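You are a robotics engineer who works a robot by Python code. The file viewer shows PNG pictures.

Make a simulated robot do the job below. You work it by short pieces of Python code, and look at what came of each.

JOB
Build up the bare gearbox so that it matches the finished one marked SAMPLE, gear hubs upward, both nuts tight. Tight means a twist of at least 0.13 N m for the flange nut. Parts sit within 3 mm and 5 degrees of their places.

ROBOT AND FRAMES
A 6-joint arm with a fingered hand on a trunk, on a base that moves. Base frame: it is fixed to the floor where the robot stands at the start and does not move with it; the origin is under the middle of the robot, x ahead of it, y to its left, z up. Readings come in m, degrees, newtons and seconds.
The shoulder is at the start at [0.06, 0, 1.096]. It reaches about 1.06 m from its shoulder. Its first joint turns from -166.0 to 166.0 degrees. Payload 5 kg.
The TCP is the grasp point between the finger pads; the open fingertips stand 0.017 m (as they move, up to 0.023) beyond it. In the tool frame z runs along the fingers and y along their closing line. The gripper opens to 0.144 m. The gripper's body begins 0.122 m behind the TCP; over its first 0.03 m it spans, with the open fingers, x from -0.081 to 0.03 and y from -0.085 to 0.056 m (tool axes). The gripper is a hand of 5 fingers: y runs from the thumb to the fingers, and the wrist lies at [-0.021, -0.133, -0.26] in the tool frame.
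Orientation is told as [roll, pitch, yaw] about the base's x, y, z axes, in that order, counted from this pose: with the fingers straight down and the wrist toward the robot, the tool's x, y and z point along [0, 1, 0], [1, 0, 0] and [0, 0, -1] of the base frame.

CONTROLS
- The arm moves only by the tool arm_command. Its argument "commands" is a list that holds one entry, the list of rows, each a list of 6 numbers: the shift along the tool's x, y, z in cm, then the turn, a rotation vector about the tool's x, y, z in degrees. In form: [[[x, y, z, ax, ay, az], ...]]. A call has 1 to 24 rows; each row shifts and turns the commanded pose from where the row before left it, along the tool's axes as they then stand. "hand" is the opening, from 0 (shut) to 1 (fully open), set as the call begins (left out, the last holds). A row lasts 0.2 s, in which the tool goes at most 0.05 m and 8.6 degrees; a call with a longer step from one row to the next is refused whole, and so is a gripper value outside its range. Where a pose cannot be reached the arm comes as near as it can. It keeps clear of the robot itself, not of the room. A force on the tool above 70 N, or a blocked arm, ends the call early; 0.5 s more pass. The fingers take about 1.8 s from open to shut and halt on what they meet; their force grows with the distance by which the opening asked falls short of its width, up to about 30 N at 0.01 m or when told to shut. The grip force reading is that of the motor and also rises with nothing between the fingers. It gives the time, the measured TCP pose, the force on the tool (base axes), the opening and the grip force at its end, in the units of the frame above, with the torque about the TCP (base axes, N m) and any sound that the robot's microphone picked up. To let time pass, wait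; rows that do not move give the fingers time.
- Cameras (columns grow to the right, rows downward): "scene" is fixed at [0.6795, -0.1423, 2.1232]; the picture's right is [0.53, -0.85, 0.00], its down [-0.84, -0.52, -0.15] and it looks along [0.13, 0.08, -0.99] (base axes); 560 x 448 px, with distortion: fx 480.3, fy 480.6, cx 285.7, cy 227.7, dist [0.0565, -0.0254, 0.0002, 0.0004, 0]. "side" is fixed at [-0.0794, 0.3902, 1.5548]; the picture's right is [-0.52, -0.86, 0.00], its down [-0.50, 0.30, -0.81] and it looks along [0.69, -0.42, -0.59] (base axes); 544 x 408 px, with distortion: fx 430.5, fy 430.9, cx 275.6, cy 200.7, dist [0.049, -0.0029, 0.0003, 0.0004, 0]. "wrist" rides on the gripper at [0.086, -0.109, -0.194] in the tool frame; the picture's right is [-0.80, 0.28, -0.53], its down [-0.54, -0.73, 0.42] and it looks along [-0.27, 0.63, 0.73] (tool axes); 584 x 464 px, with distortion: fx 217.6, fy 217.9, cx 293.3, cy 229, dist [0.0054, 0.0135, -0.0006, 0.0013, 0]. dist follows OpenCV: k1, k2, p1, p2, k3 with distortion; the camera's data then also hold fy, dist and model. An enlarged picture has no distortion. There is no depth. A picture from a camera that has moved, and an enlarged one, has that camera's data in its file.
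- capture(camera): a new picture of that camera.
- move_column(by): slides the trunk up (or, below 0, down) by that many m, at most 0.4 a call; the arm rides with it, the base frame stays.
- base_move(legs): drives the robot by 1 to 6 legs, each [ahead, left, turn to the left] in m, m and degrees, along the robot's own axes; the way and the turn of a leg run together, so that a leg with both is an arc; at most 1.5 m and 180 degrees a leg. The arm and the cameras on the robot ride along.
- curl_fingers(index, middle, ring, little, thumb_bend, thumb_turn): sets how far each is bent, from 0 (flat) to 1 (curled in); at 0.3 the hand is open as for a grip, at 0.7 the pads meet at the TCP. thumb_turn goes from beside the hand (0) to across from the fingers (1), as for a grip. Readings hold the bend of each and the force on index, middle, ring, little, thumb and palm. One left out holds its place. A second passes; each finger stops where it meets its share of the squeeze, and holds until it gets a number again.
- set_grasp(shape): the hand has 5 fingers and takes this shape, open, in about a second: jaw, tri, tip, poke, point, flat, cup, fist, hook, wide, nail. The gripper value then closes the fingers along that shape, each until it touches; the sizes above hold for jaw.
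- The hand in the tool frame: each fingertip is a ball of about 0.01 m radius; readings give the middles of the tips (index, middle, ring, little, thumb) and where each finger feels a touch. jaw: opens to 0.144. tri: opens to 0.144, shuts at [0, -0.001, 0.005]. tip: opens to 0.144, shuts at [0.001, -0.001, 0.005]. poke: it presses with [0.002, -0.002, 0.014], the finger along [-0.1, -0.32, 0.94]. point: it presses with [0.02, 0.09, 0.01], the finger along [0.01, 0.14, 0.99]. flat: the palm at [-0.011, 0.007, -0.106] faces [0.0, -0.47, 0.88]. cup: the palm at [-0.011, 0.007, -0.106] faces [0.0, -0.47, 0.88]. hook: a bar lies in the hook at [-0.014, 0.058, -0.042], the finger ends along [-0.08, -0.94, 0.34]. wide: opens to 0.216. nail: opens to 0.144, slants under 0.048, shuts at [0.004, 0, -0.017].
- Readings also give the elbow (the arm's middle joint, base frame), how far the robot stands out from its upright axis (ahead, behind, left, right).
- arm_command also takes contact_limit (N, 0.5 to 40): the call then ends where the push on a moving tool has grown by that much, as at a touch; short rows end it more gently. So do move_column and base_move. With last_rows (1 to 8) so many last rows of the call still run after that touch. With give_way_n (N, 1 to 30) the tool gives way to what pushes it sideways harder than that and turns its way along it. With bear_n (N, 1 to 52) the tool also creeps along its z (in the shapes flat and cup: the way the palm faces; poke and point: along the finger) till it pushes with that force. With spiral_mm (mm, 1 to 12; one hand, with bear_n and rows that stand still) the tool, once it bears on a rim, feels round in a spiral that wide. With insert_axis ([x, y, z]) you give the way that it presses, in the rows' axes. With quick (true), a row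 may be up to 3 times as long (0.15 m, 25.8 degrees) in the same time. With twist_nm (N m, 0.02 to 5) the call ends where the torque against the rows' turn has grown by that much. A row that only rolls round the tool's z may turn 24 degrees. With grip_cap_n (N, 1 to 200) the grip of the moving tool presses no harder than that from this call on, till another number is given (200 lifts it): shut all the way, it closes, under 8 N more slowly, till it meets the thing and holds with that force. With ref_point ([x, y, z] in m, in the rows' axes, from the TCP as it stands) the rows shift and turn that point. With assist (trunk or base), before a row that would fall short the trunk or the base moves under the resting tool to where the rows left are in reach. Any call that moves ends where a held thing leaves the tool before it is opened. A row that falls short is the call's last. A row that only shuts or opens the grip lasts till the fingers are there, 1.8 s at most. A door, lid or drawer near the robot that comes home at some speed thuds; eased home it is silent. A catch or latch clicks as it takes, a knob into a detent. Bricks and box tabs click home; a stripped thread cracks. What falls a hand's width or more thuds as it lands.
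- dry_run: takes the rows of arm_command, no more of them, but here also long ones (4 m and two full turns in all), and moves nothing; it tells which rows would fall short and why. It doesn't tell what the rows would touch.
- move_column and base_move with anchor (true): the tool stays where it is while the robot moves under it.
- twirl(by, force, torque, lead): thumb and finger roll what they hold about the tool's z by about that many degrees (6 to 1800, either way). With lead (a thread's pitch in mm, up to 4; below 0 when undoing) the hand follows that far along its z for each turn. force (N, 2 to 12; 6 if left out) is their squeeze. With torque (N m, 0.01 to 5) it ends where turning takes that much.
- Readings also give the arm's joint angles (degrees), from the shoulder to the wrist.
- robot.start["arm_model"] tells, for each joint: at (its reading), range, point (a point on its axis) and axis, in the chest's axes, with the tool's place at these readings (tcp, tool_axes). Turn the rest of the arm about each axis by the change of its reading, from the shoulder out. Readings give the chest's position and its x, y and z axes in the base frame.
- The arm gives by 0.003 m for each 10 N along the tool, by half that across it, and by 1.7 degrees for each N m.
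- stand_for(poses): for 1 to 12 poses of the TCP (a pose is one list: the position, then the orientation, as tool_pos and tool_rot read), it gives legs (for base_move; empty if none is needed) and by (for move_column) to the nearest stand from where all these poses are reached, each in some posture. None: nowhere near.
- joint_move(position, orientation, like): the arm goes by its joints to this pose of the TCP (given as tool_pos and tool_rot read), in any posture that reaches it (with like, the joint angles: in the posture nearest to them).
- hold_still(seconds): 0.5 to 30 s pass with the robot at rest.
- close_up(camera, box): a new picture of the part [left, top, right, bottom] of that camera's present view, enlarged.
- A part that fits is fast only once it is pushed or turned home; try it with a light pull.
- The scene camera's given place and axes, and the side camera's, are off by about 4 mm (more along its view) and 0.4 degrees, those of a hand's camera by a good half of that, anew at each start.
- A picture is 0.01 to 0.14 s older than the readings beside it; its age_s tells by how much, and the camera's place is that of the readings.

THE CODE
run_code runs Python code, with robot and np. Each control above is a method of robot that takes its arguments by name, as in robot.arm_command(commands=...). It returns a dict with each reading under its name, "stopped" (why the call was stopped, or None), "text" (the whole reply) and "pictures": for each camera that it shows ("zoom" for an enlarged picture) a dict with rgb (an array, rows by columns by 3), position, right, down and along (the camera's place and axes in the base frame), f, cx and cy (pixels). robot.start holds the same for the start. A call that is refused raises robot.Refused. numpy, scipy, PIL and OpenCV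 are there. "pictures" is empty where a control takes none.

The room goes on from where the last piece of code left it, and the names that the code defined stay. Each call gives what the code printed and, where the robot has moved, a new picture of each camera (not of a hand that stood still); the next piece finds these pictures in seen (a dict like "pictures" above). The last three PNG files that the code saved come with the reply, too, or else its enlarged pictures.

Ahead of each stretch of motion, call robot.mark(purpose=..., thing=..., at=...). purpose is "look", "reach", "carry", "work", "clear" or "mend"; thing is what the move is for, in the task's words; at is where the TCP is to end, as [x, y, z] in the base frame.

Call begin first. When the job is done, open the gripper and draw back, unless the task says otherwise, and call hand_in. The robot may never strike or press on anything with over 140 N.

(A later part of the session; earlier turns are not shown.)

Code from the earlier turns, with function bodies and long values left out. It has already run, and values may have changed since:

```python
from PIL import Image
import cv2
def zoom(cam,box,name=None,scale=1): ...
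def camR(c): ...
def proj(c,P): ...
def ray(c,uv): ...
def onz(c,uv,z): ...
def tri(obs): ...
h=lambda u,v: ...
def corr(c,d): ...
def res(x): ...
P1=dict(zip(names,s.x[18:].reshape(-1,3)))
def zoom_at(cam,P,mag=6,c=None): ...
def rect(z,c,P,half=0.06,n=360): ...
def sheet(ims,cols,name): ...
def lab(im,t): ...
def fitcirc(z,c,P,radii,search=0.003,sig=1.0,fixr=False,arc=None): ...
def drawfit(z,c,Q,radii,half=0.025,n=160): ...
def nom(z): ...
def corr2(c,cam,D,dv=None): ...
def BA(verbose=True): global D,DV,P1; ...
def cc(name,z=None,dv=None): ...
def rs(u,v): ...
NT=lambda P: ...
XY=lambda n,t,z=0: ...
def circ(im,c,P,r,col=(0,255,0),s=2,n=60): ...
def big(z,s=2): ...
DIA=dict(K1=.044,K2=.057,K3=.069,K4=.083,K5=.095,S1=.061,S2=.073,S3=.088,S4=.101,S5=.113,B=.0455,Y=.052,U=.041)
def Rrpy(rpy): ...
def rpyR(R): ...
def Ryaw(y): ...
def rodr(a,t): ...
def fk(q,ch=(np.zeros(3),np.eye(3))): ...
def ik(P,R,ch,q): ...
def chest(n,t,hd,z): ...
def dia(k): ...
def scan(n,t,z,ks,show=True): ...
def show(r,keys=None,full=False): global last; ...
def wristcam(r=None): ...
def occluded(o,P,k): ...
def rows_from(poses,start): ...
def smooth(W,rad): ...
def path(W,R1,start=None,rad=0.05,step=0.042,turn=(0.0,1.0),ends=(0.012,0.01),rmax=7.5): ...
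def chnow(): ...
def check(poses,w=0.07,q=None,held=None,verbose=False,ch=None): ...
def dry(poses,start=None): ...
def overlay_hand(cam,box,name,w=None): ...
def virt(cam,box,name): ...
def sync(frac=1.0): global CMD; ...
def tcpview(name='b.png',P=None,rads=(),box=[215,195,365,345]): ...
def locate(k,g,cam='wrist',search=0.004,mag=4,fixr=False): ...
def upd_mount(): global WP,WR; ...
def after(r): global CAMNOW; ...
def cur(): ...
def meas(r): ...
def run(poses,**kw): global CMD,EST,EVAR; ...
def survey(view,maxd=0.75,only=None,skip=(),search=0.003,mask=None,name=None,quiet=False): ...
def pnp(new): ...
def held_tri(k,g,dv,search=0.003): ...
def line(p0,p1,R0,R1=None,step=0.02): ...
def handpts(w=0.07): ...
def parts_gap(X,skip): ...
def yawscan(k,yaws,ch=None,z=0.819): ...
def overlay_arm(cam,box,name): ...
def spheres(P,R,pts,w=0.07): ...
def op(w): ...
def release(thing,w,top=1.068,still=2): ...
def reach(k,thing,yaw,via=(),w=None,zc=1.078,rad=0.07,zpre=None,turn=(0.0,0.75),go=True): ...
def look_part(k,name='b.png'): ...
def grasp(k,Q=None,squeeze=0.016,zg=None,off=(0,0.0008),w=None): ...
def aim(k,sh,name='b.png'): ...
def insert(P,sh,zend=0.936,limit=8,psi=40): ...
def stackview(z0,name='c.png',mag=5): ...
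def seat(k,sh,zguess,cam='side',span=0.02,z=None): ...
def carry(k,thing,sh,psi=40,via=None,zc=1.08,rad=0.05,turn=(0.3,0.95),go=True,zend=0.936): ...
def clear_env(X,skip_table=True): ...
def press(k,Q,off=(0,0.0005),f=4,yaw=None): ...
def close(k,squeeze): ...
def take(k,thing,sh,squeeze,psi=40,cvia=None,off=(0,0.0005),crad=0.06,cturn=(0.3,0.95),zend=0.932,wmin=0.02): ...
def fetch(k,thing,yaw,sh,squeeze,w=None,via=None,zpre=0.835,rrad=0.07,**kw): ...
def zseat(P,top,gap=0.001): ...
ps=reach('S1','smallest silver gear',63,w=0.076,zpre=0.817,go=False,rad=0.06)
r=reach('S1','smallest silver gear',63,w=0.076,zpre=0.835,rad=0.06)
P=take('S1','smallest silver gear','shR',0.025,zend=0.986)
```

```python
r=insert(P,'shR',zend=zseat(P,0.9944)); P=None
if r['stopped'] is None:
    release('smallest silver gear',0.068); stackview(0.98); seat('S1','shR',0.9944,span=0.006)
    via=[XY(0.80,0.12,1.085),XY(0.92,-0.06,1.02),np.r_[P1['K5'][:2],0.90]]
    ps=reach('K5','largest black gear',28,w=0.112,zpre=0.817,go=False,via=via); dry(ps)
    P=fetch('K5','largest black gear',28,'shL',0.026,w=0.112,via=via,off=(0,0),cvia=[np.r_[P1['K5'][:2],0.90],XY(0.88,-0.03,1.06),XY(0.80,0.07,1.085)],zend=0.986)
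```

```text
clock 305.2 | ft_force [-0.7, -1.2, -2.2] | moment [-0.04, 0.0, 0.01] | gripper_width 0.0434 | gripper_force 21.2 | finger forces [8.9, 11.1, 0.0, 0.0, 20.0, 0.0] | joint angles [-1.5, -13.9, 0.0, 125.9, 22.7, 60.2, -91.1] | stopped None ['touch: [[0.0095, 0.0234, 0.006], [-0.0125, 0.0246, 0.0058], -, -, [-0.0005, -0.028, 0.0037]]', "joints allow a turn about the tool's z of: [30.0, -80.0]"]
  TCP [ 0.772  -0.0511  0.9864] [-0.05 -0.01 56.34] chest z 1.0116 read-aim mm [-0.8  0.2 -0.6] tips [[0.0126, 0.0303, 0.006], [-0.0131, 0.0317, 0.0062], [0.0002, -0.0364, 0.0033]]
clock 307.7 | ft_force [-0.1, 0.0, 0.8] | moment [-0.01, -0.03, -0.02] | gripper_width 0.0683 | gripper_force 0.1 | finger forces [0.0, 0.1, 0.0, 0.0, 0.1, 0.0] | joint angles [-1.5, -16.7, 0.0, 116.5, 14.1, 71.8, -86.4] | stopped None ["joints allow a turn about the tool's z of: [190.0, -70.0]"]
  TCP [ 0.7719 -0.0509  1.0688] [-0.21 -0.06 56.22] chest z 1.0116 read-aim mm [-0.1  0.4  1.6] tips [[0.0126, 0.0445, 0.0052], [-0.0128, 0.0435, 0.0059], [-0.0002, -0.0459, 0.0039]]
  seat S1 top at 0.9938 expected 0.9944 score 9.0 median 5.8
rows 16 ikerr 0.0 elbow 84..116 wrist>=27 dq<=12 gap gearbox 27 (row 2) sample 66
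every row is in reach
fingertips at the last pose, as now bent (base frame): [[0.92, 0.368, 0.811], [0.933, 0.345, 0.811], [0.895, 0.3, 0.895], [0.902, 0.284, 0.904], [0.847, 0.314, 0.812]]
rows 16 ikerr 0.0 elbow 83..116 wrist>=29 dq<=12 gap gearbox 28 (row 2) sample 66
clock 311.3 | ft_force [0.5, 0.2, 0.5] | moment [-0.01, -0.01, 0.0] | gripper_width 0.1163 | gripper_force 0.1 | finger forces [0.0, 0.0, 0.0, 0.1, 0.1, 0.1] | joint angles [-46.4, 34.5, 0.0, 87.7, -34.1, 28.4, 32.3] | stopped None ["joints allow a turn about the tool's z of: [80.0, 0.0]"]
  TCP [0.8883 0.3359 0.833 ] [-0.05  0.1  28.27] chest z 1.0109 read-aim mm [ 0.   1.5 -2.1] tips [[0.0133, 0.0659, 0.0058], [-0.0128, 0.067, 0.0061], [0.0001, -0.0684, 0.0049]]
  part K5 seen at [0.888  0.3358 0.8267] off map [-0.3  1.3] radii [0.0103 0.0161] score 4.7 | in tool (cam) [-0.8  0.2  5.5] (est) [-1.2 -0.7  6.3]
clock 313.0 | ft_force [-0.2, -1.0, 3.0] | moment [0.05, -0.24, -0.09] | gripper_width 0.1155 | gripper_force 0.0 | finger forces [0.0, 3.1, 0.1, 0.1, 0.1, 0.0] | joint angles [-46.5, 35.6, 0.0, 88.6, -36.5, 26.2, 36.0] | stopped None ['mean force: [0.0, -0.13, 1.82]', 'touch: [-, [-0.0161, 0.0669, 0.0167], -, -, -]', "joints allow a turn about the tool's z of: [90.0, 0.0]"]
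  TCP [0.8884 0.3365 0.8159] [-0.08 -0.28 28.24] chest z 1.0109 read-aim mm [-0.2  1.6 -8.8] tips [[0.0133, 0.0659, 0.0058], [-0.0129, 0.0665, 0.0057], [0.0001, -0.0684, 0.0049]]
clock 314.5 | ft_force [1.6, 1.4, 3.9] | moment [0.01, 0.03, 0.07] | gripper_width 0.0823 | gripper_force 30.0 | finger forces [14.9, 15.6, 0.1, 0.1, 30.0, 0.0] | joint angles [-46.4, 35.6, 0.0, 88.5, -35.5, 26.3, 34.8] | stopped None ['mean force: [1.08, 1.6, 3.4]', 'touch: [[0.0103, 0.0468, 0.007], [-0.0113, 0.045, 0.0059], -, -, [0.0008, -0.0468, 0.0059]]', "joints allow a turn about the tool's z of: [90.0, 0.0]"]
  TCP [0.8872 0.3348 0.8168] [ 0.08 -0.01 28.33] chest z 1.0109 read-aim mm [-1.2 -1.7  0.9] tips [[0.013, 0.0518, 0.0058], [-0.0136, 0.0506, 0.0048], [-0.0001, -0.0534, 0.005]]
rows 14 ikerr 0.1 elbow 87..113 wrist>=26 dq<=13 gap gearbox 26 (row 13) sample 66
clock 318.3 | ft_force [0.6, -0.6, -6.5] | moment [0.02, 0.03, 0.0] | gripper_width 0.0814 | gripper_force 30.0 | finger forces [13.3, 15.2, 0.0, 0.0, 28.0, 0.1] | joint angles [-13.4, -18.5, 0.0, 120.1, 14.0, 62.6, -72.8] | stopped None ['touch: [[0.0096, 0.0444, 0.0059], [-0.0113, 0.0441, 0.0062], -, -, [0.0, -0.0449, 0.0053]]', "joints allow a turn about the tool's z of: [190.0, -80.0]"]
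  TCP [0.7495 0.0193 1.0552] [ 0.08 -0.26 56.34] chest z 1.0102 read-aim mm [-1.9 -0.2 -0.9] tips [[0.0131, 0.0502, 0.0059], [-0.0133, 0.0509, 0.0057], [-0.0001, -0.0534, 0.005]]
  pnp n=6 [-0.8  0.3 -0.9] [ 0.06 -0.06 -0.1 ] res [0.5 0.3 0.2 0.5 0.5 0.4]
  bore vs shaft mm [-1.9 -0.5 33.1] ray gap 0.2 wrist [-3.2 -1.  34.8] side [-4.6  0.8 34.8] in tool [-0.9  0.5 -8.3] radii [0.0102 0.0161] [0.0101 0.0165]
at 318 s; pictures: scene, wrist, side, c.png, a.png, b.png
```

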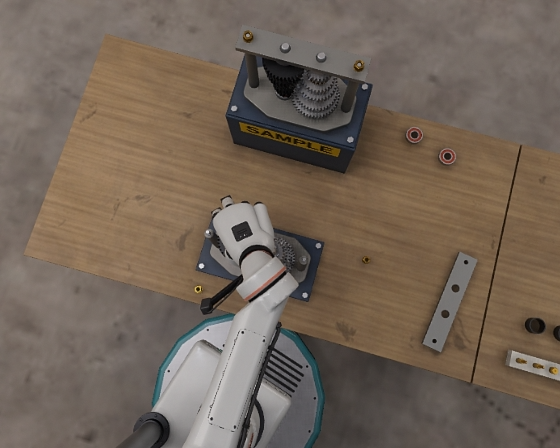

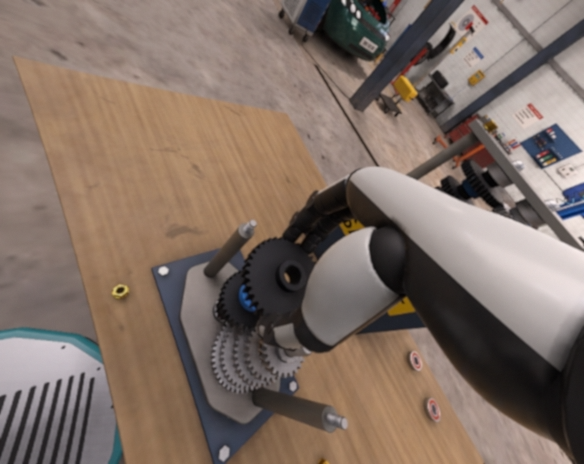

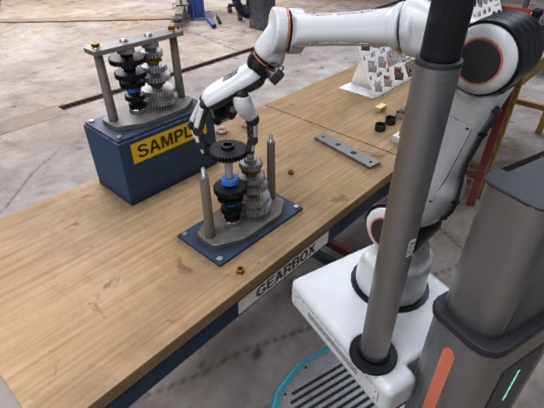

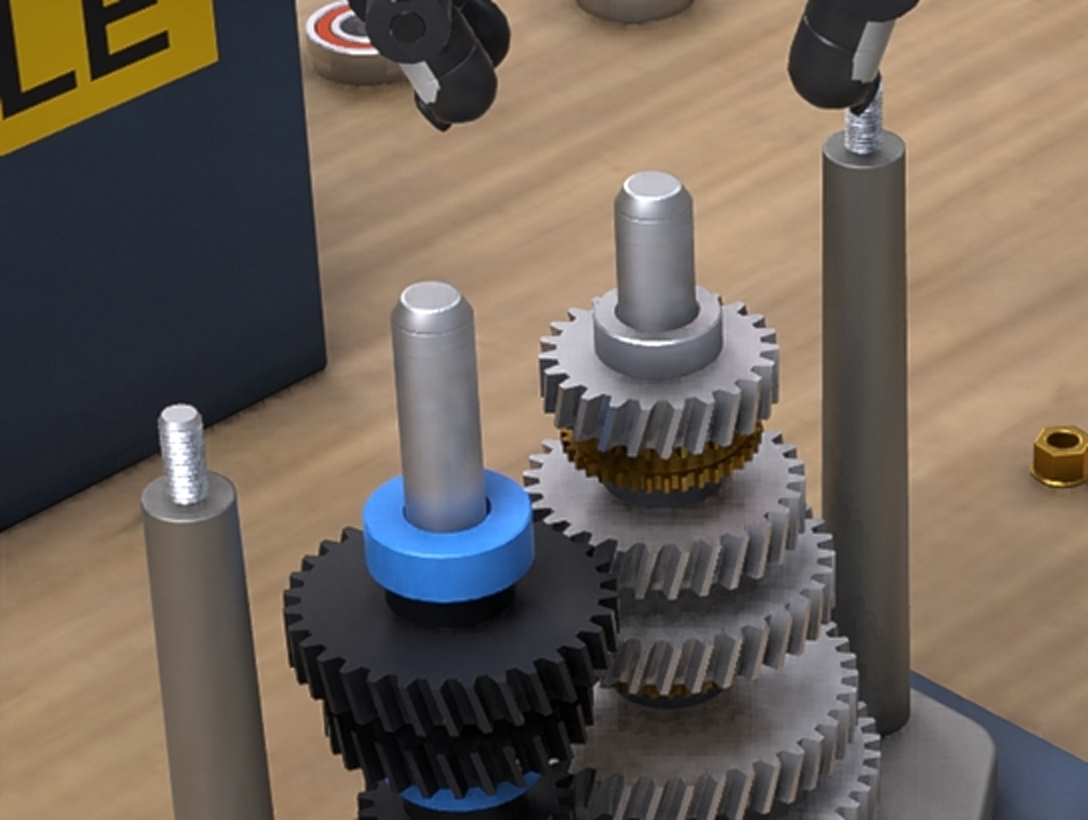

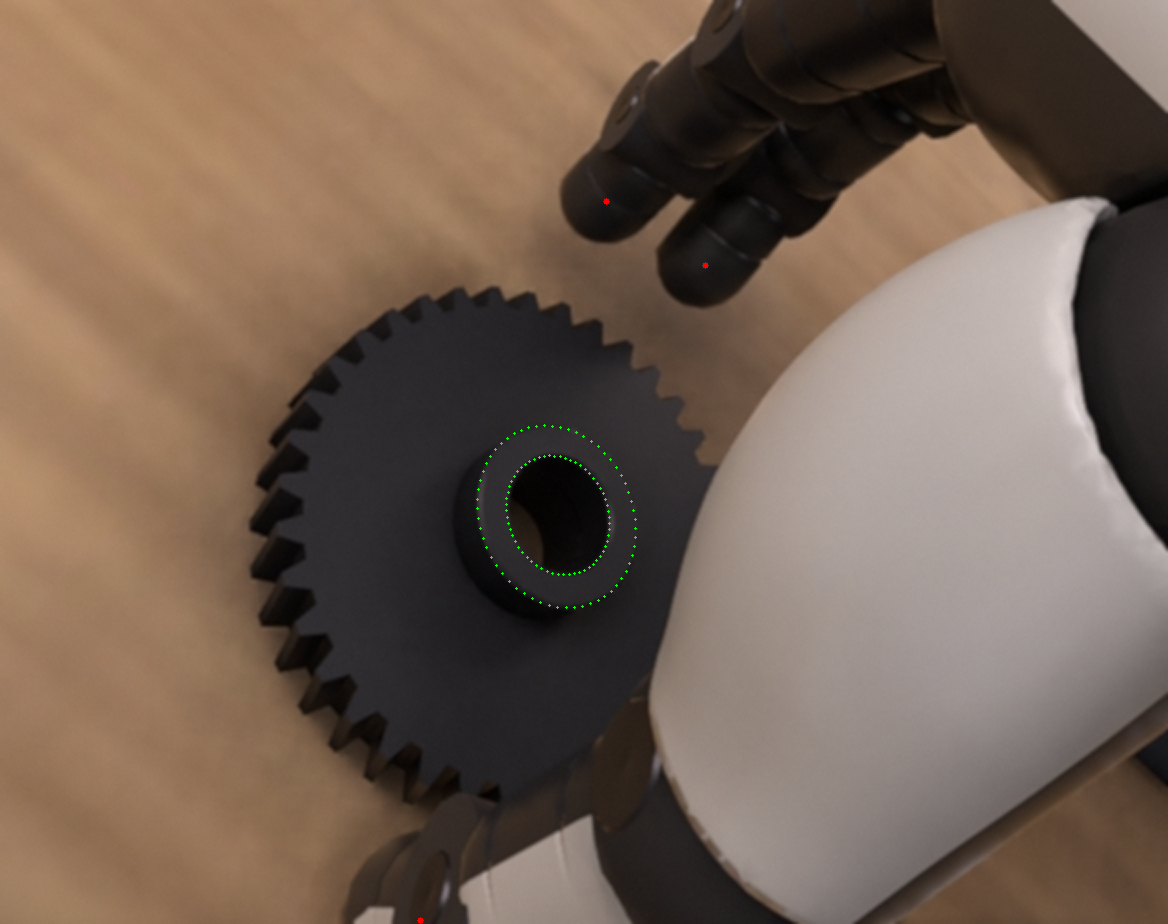

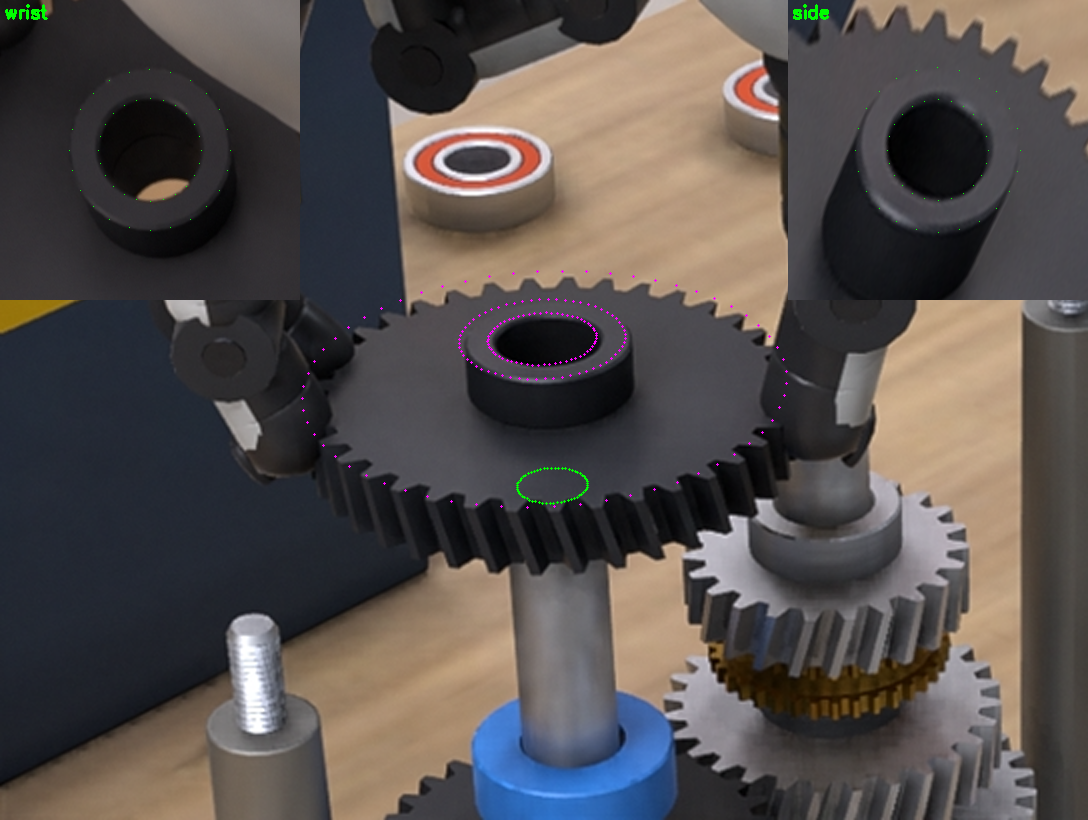

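```python
r=insert(P,'shL',zend=zseat(P,0.9941)); P=None
if r['stopped'] is None:
    release('largest black gear',0.102,top=1.08); stackview(0.98); seat('K5','shL',0.9941,span=0.006)
PC=np.mean([P1[k] for k in('h1','h2','h3','h4')],0); d=P1['h1']-P1['h4']; PA=np.degrees(np.arctan2(d[1],d[0])); print(PC,PA,NT(PC))
pu=np.array([np.cos(np.radians(PA)),np.sin(np.radians(PA)),0]); pv=np.array([-pu[1],pu[0],0])
def rectuv(z,c,P,u,v,hu,hv,res=0.00025):
    a=np.arange(-hu,hu,res); b=np.arange(hv,-hv,-res); A,B_=np.meshgrid(a,b)
    uv=proj(c,P+A.reshape(-1,1)*u+B_.reshape(-1,1)*v).astype(np.float32).reshape(*A.shape,2)
    return cv2.remap(z['rgb'],uv[...,0],uv[...,1],cv2.INTER_CUBIC)
ims=[]
for cam,mag in(('scene',4),('side',6)):
    z=zoom_at(cam,PC,mag=mag); ims.append(rectuv(z,cc(cam,z),PC,pu,pv,0.16,0.06))
sheet(ims,1,'a.png'); print(np.degrees(np.arctan2((cc('side')['position']-PC)@pv,(cc('side')['position']-PC)@pu)),(cc('side')['position']-PC)@pv,(cc('side')['position']-PC)@pu,(cc('side')['position']-PC)[2])
P1['plate']=PC; DIA['plate']=0.052; DIA['N']=0.021
ch2=(XY(0.325,0.46,1.011)-[0.06,0,0],np.eye(3))
for k,ys in[('B3',[10,20,30]),('B4',[0,10,20,30]),('plate',[PA-90]),('N1',[20,35,50,65]),('N2',[-40,-20,30,50])]: yawscan(k,ys,ch2)
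yawscan('shL',[40,56],ch2,z=1.01);yawscan('shR',[16,40,56],ch2,z=1.01);yawscan('postL',[16,30,45,80],ch2,z=1.03);yawscan('postR',[0,16,30,45,60],ch2,z=1.03)
```

```text
clock 321.7 | ft_force [-1.4, -0.2, -6.8] | moment [0.0, -0.01, -0.02] | gripper_width 0.0813 | gripper_force 30.0 | finger forces [14.0, 15.0, 0.1, 0.0, 28.3, 0.0] | joint angles [-13.7, -15.6, 0.0, 127.2, 21.1, 52.6, -76.8] | stopped None ['touch: [[0.0094, 0.0439, 0.0061], [-0.0099, 0.0445, 0.006], -, -, [0.0009, -0.0448, 0.005]]', "joints allow a turn about the tool's z of: [20.0, -80.0]"]
  TCP [0.7518 0.02   0.9862] [-0.07  0.12 56.54] chest z 1.0102 read-aim mm [ 0.7  0.5 -1. ] tips [[0.0131, 0.0502, 0.0059], [-0.0133, 0.0509, 0.0057], [-0.0001, -0.0534, 0.005]]
clock 324.2 | ft_force [-0.8, 0.9, -0.2] | moment [-0.02, 0.03, 0.01] | gripper_width 0.1078 | gripper_force 0.1 | finger forces [0.1, 0.0, 0.1, 0.0, 0.1, 0.0] | joint angles [-13.6, -18.5, 0.0, 116.4, 10.9, 66.4, -71.7] | stopped None ["joints allow a turn about the tool's z of: [170.0, -80.0]"]
  TCP [0.7511 0.0197 1.0795] [-0.2   0.13 56.54] chest z 1.0102 read-aim mm [-1.1 -0.5 -0.8] tips [[0.0137, 0.0622, 0.0064], [-0.0125, 0.0621, 0.0062], [0.0001, -0.064, 0.0051]]
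  seat K5 top at 0.9945 expected 0.9941 score 8.0 median 5.0
[ 0.9324 -0.512   0.8142] 7.338981517926038 [0.7479 0.7564 0.8142]
130.93184689776928 1.023790685586979 -0.8878318395446753 0.7412785994606159
B3 az 10 
   yaw   10: elbow  49 w  41 q5   -8 q7  -13 gearbox 140 sample  38 parts  54
   yaw   20: elbow  46 w  44 q5    1 q7  -32 gearbox 147 sample  57 parts  56
   yaw   30: elbow  40 w  51 q5    7 q7  -49 gearbox 145 sample  78 parts  59
B4 az 3 
   yaw    0: elbow  57 w  37 q5  -11 q7   -7 gearbox 188 sample 125 parts  69
   yaw   10: elbow  55 w  39 q5    1 q7  -28 gearbox 197 sample 141 parts  62
   yaw   20: elbow  51 w  45 q5    9 q7  -46 gearbox 196 sample 160 parts  54
   yaw   30: elbow  44 w  53 q5   13 q7  -62 gearbox 194 sample 182 parts  47
plate az -18 
   yaw  -82: elbow 118 w  57 q5  -66 q7   98 gearbox 212 sample 288 parts 176
N1 az 70 
   yaw   20: elbow 135 w  45 q5  -70 q7   98 gearbox  38 sample 344 parts 381
   yaw   35: elbow 139 w  32 q5  -73 q7   92 gearbox  29 sample 344 parts 383
   yaw   50: elbow 141 w  18 q5  -72 q7   82 gearbox  28 sample 343 parts 385
   yaw   65: elbow 142 w   4 q5  -29 q7   29 gearbox  34 sample 336 parts 388
N2 az 10 
   yaw  -40: elbow 131 w  45 q5  -70 q7   97 gearbox  20 sample 190 parts 289
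   yaw  -20: elbow 136 w  27 q5  -72 q7   88 gearbox  13 sample 206 parts 283
   yaw   30: elbow 135 w  22 q5   60 q7  -95 gearbox  93 sample 179 parts 284
   yaw   50: elbow 128 w  40 q5   49 q7 -114 gearbox 134 sample 172 parts 282
shL az 50 
   yaw   40: elbow 123 w  41 q5  -21 q7    6 gearbox   2 sample 211 parts 223
   yaw   56: elbow 122 w  41 q5    1 q7  -30 gearbox   2 sample 219 parts 229
shR az 42 
   yaw   16: elbow 127 w  50 q5  -41 q7   34 gearbox   2 sample 211 parts 253
   yaw   40: elbow 128 w  41 q5   -9 q7  -13 gearbox   2 sample 211 parts 264
   yaw   56: elbow 126 w  46 q5   10 q7  -48 gearbox   2 sample 219 parts 262
postL az 57 
   yaw   16: elbow 110 w  63 q5  -52 q7   49 gearbox  15 sample 215 parts 214
   yaw   30: elbow 113 w  52 q5  -41 q7   33 gearbox  15 sample 214 parts 215
   yaw   45: elbow 114 w  44 q5  -24 q7    8 gearbox  15 sample 218 parts 218
   yaw   80: elbow 110 w  52 q5   13 q7  -61 gearbox  16 sample 225 parts 228
postR az 32 
   yaw    0: elbow 128 w  60 q5  -47 q7   40 gearbox  15 sample 221 parts 240
   yaw   16: elbow 129 w  49 q5  -30 q7   15 gearbox  15 sample 215 parts 245
   yaw   30: elbow 129 w  46 q5  -10 q7  -14 gearbox  15 sample 214 parts 250
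   yaw   45: elbow 128 w  50 q5    6 q7  -46 gearbox  15 sample 218 parts 257
   yaw   60: elbow 125 w  59 q5   15 q7  -73 gearbox  15 sample 225 parts 251
at 324 s; pictures: scene, wrist, side, c.png, a.png
```

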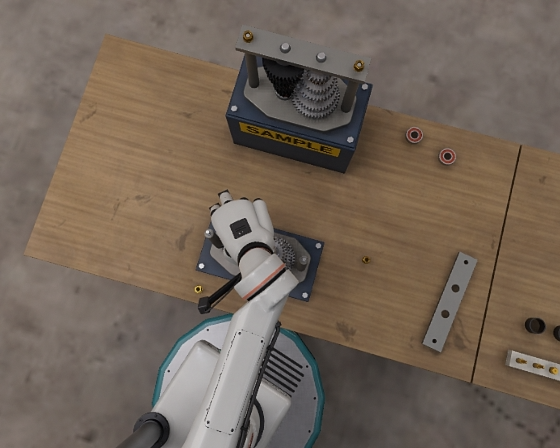

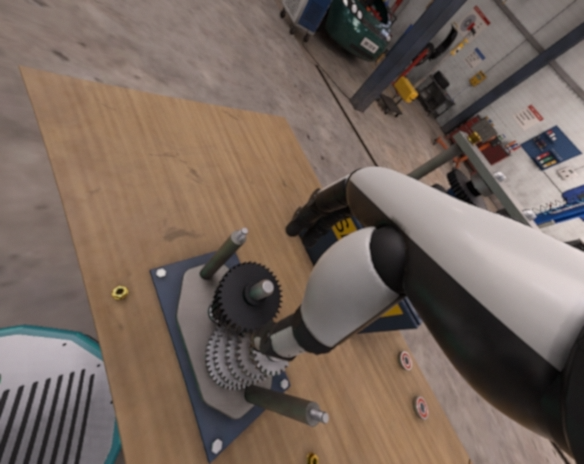

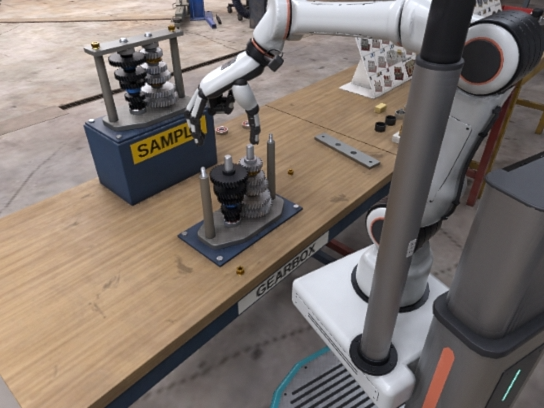

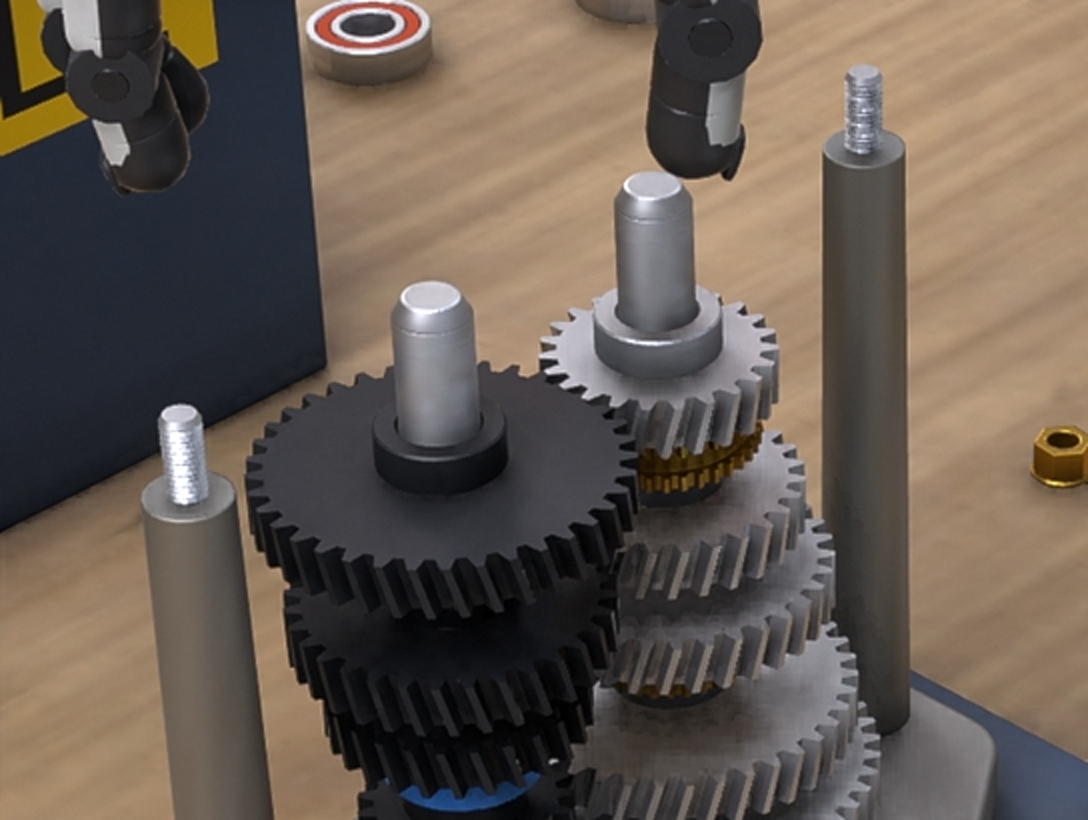

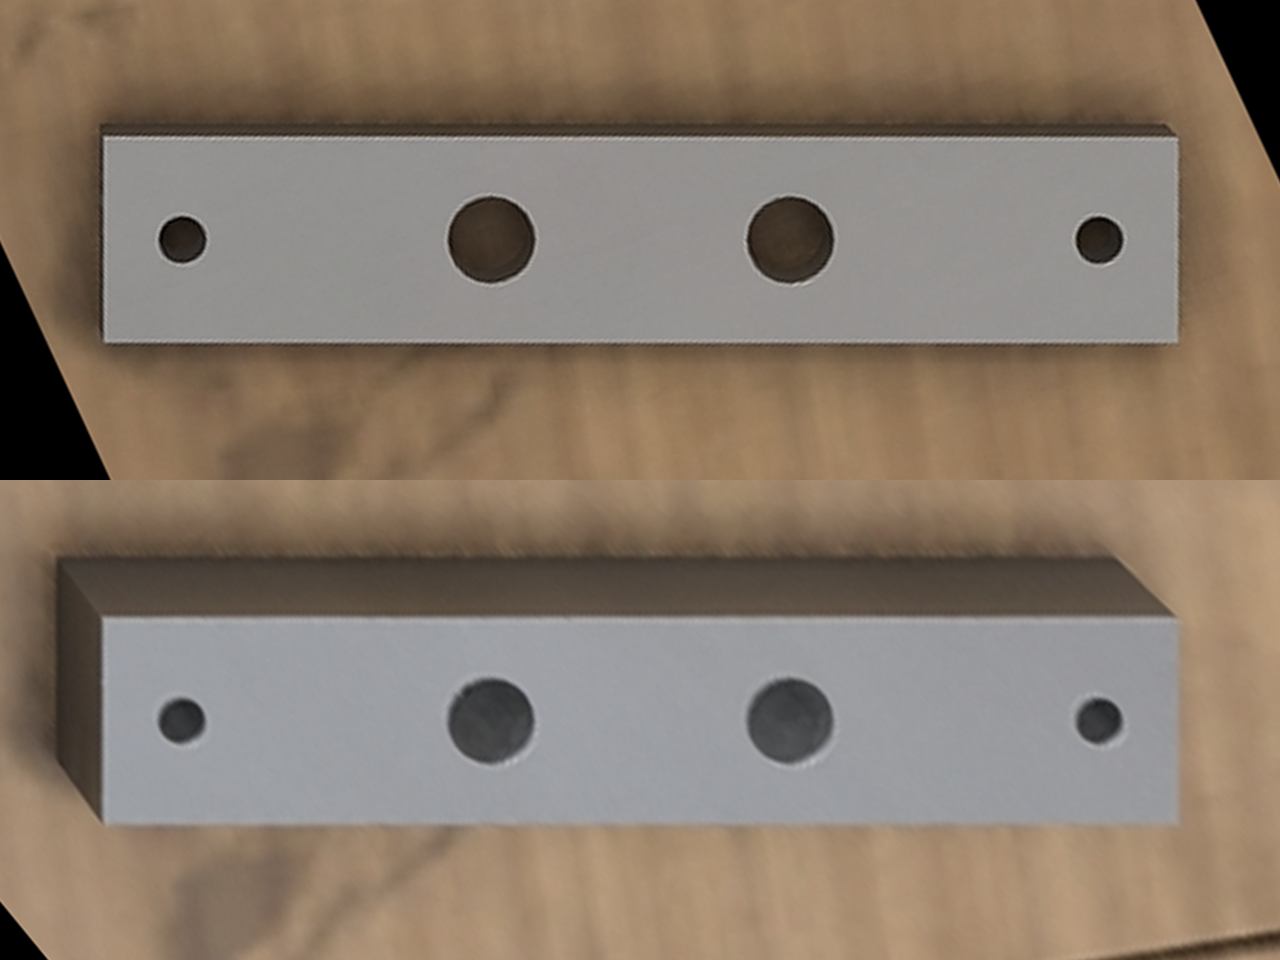

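```python
for cam in ['scene','side','wrist']:
    z=robot.capture(camera=cam)['pictures'][cam]; Image.fromarray(big(z)).save(cam+'.png')
print(robot.stand_for(poses=[[1.286,-0.2,0.819,0,0,22],[1.28,-0.31,0.819,0,0,18],[0.9324,-0.512,0.819,0,0,-82.7],[0.598,0.077,0.82,0,0,30],[0.909,-0.267,0.82,0,0,40],[0.763,-0.016,1.05,0,0,16.5]])['text'])
print(last['text'])
```

```text
legs: [[0.15, -0.15, 0.0]]
by: 0.1
clock: 324.2
tool_pos: [0.7504, 0.0189, 1.079]
tool_rot: [-0.3, 0.2, 56.5]
ft_force: [-0.8, 0.9, -0.2]
moment: [-0.02, 0.03, 0.01]
gripper_width: 0.1078
gripper_force: 0.1
shape: tri
bend: [0.41, 0.41, 0.95, 0.96, 0.4, 0.99]
finger forces: [0.1, 0.0, 0.1, 0.0, 0.1, 0.0]
fingertips: [[0.0137, 0.0622, 0.0064], [-0.0125, 0.0621, 0.0062], [-0.0351, -0.0105, -0.079], [-0.0522, -0.0118, -0.0882], [0.0001, -0.064, 0.0051]]
joint angles: [-13.6, -18.5, 0.0, 116.4, 10.9, 66.4, -71.7]
elbow: [0.2951, -0.2016, 1.3595]
joints allow a turn about the tool's z of: [170.0, -80.0]
trunk travel left (down, up): [-0.42, 0.17]
robot x, y, heading: [0.3041, -0.1835, 0.1]
stands out: [0.536, 0.319, 0.319, 0.319]
chest position: [0.3072, -0.1832, 1.0102]
chest axes: [[1.0, 0.0015, -0.0003], [-0.0015, 1.0, -0.0007], [0.0003, 0.0007, 1.0]]
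at 324 s; pictures: scene, wrist, side, scene.png, side.png, wrist.png
```

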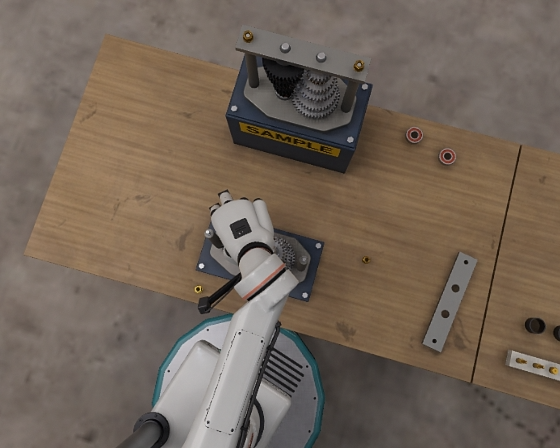

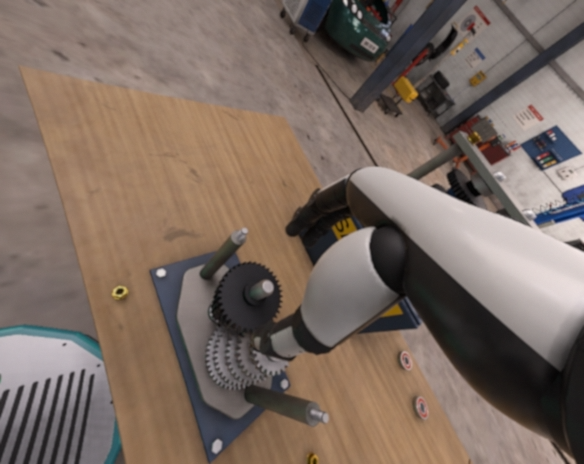

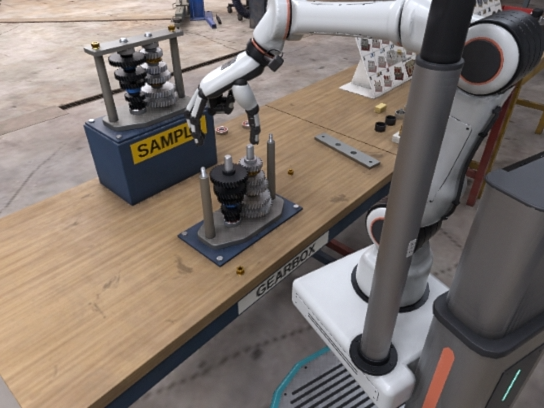

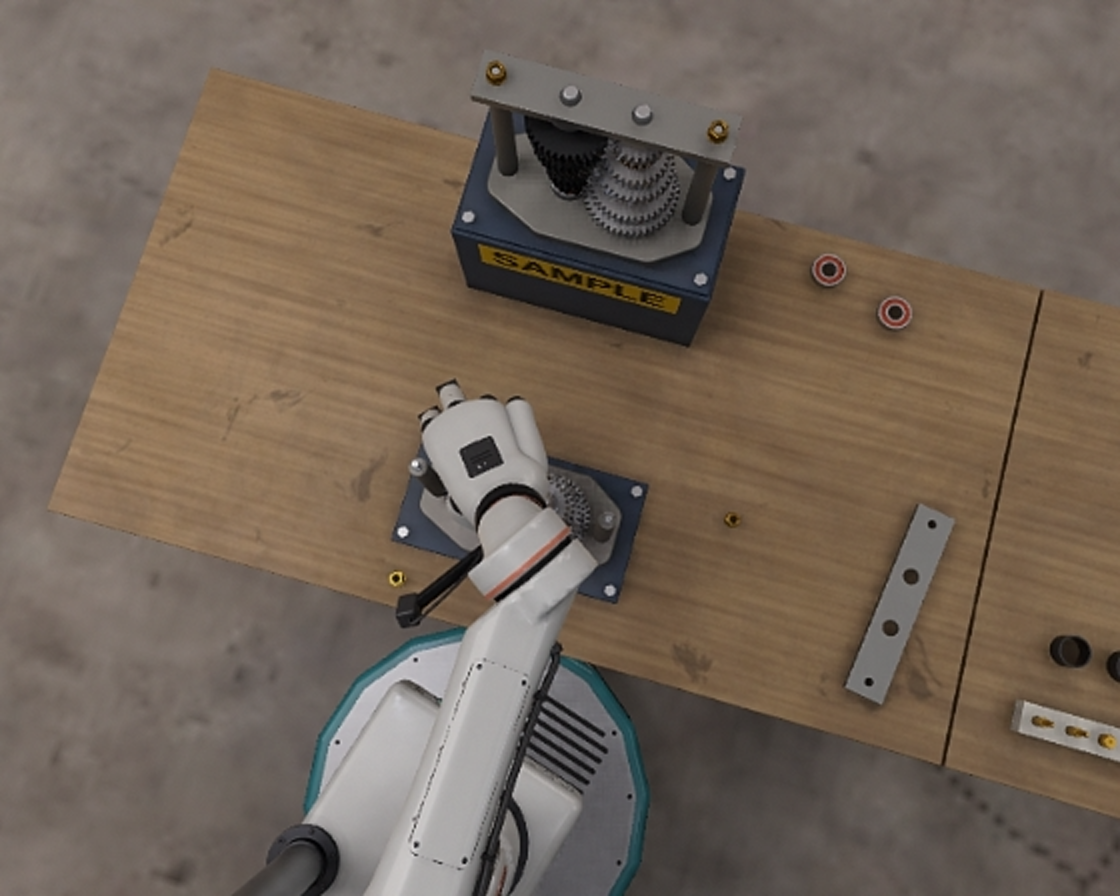

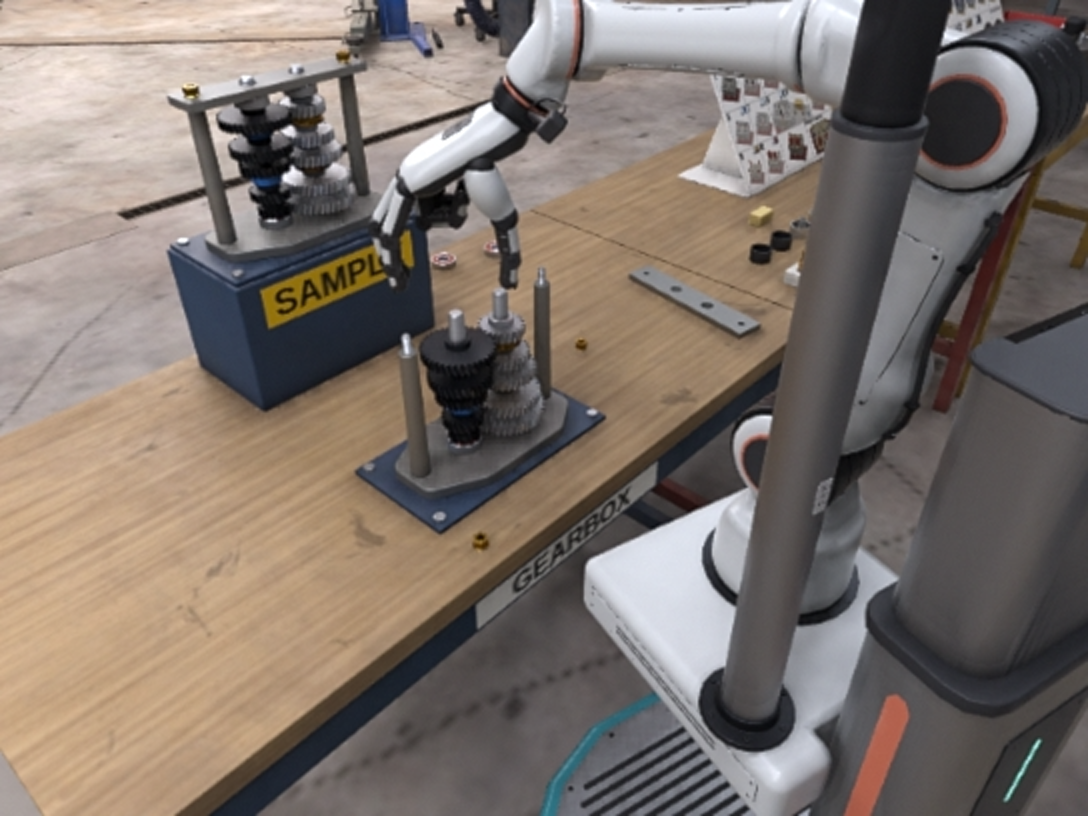

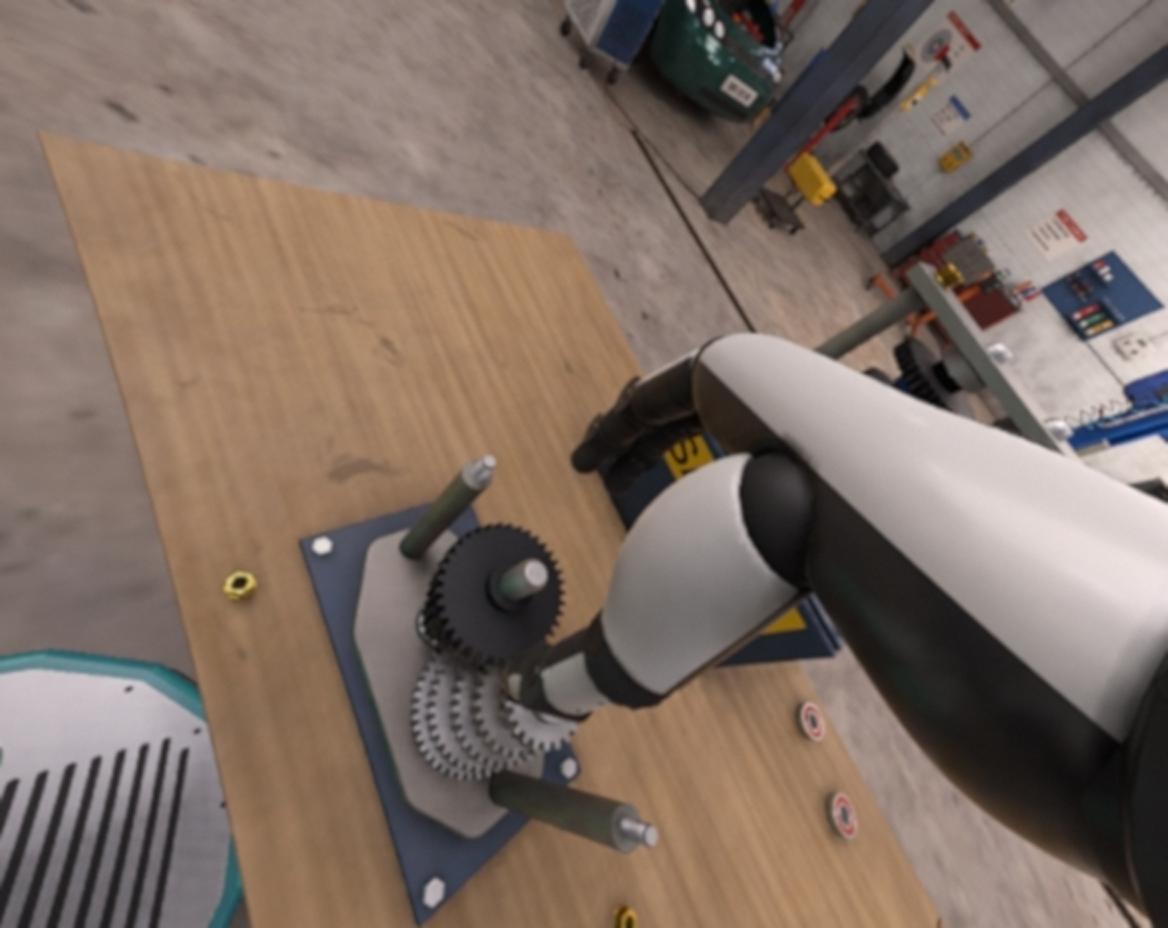

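```python
tgt=XY(0.325,0.46)[:2]-[0.06,0]; now=np.array(last['robot x, y, heading']); d=tgt-now[:2]; print(tgt,d)
B=P1['B3']
robot.mark(purpose='reach',thing='bearing',at=[float(B[0]),float(B[1]),0.819])
r=robot.base_move(legs=[[float(d[0]),float(d[1]),0.0]])
show(r); after(r); pm,Rm=meas(r); EST=[pm,Rm]; EVAR=0.0006**2; sync()
print(r['robot x, y, heading'],r['chest position'],pm,rpyR(Rm),NT(pm))
for k in('B3','B4'):
    for cam in('scene','side'):
        try:
            Q,rr,sc,im,z,c=locate(k,P1[k],cam=cam); print(k,cam,((Q-P1[k])*1000).round(1),np.round(rr,4),round(sc,1))
        except Exception as e: print(k,cam,e)
yawscan('B3',[5,10,15,20,25,30,35]); yawscan('B4',[0,5,10,15,20,25,30])
```

```text
[ 0.3826 -0.3484] [ 0.0785 -0.1649]
clock 326.0 | ft_force [0.0, 0.5, 0.8] | moment [0.0, 0.02, -0.02] | gripper_width 0.1078 | gripper_force 0.0 | finger forces [0.0, 0.0, 0.1, 0.1, 0.0, 0.0] | joint angles [-13.6, -18.3, 0.0, 116.2, 10.9, 66.6, -71.8] | stopped None []
[0.3848, -0.35, 0.2] [0.3854, -0.3462, 1.0107] [ 0.8303 -0.1458  1.0808] [-0.1848  0.1394 56.6708] [0.7544 0.3763 1.0808]
B3 scene [-0.  0.  0.] [0.0136 0.02  ] 10.1
B3 side [-0.2 -0.   0. ] [0.0138 0.0197] 8.7
B4 scene [-0. -0.  0.] [0.0135 0.02  ] 10.1
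B4 side [ 0.  -0.1  0. ] [0.0139 0.0196] 8.3
B3 az 10 
   yaw    5: elbow  51 w  40 q5  -14 q7   -3 gearbox 137 sample  30 parts  52
   yaw   10: elbow  51 w  40 q5   -8 q7  -13 gearbox 141 sample  38 parts  54
   yaw   15: elbow  49 w  41 q5   -2 q7  -23 gearbox 145 sample  47 parts  55
   yaw   20: elbow  47 w  43 q5    2 q7  -33 gearbox 148 sample  57 parts  56
   yaw   25: elbow  45 w  46 q5    5 q7  -42 gearbox 149 sample  67 parts  58
   yaw   30: elbow  42 w  50 q5    8 q7  -50 gearbox 146 sample  78 parts  59
   yaw   35: elbow  37 w  55 q5   10 q7  -57 gearbox 142 sample  90 parts  55
B4 az 2 
   yaw    0: elbow  58 w  36 q5  -10 q7   -7 gearbox 189 sample 125 parts  69
   yaw    5: elbow  57 w  37 q5   -4 q7  -18 gearbox 193 sample 133 parts  66
   yaw   10: elbow  56 w  38 q5    1 q7  -28 gearbox 196 sample 141 parts  62
   yaw   15: elbow  54 w  41 q5    6 q7  -38 gearbox 196 sample 150 parts  58
   yaw   20: elbow  52 w  44 q5   10 q7  -47 gearbox 196 sample 160 parts  54
   yaw   25: elbow  49 w  48 q5   12 q7  -55 gearbox 195 sample 171 parts  51
   yaw   30: elbow  45 w  53 q5   13 q7  -62 gearbox 193 sample 182 parts  47
at 326 s; pictures: scene, wrist, side, 785_zoom.png, 786_zoom.png, 787_zoom.png
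```

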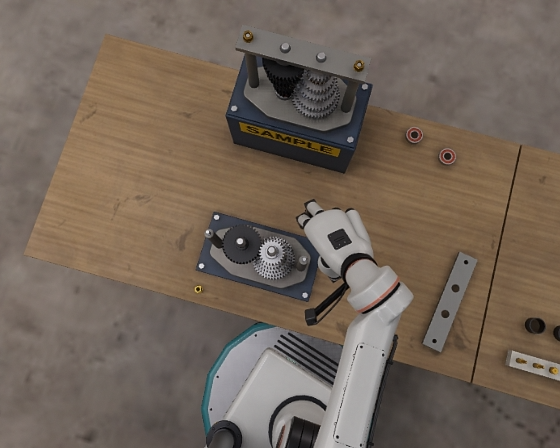

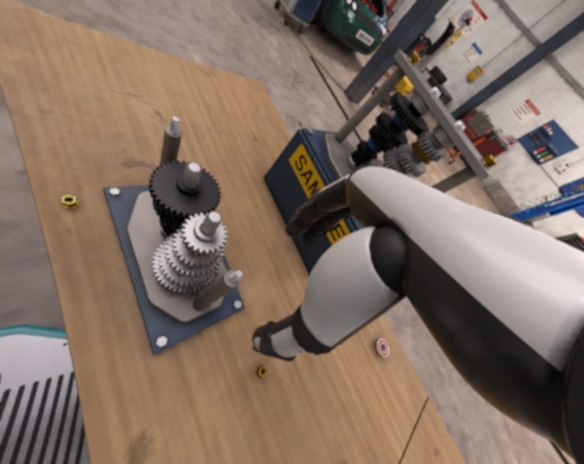

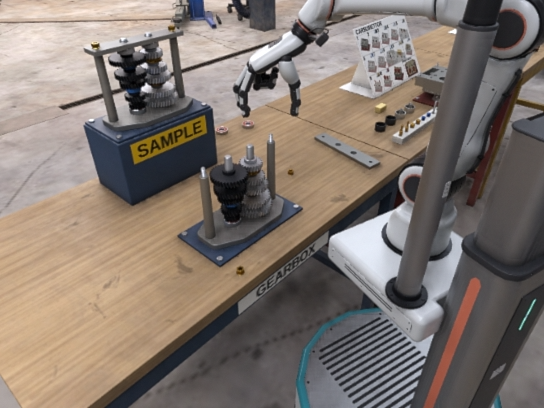

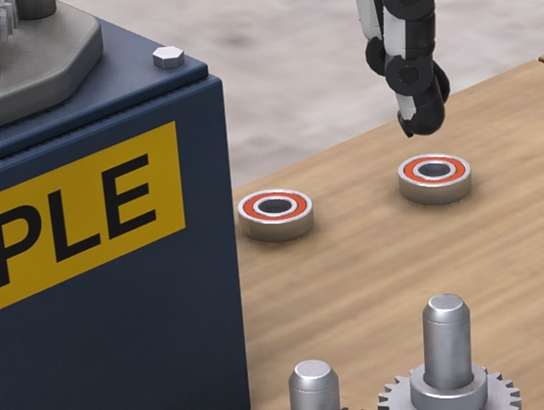

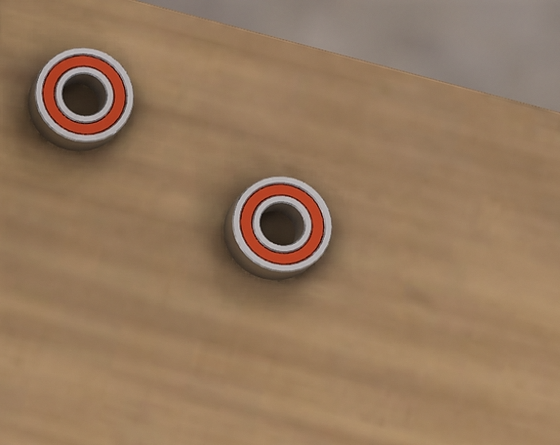

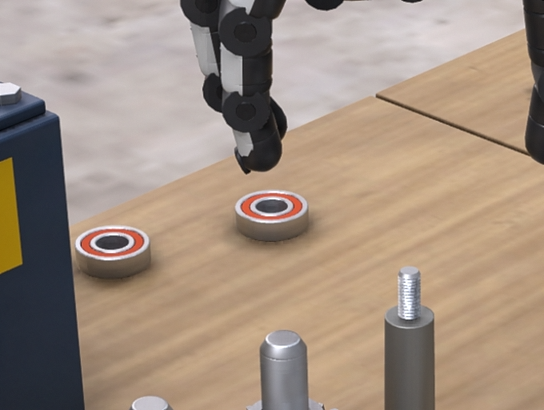

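```python
new=survey('s2',maxd=0.8,quiet=False); dv=pnp(new)
z=zoom('side',[75,15,195,105],'a.png',2)
z=zoom('wrist',[380,30,510,190],'b.png',2)
z=zoom('side',[180,120,300,210],'c.png',2)
```

```text
B4 [-0.4 -0.6]  | N2 [-0.5 -0.6]  | postL [-0.3  0.3]  | shL [-0.7  0.3]  | postR [-0.1 -0.3]  | N1 [-1.   0.1]  | shR [-0.4 -0.3]  | bo2 [-0.8 -0.1]  | bo3 [-0.4 -0.4]  | bo4 [-0.6 -0.6]  | 
  pnp n=10 [ 0.2  0.5 -0.8] [ 0.01 -0.06 -0.01] res [0.2 0.2 1.4 2.3 0.9 0.7 1.2 0.2 0.2 0.3]
at 326 s; pictures: a.png, b.png, c.png
```

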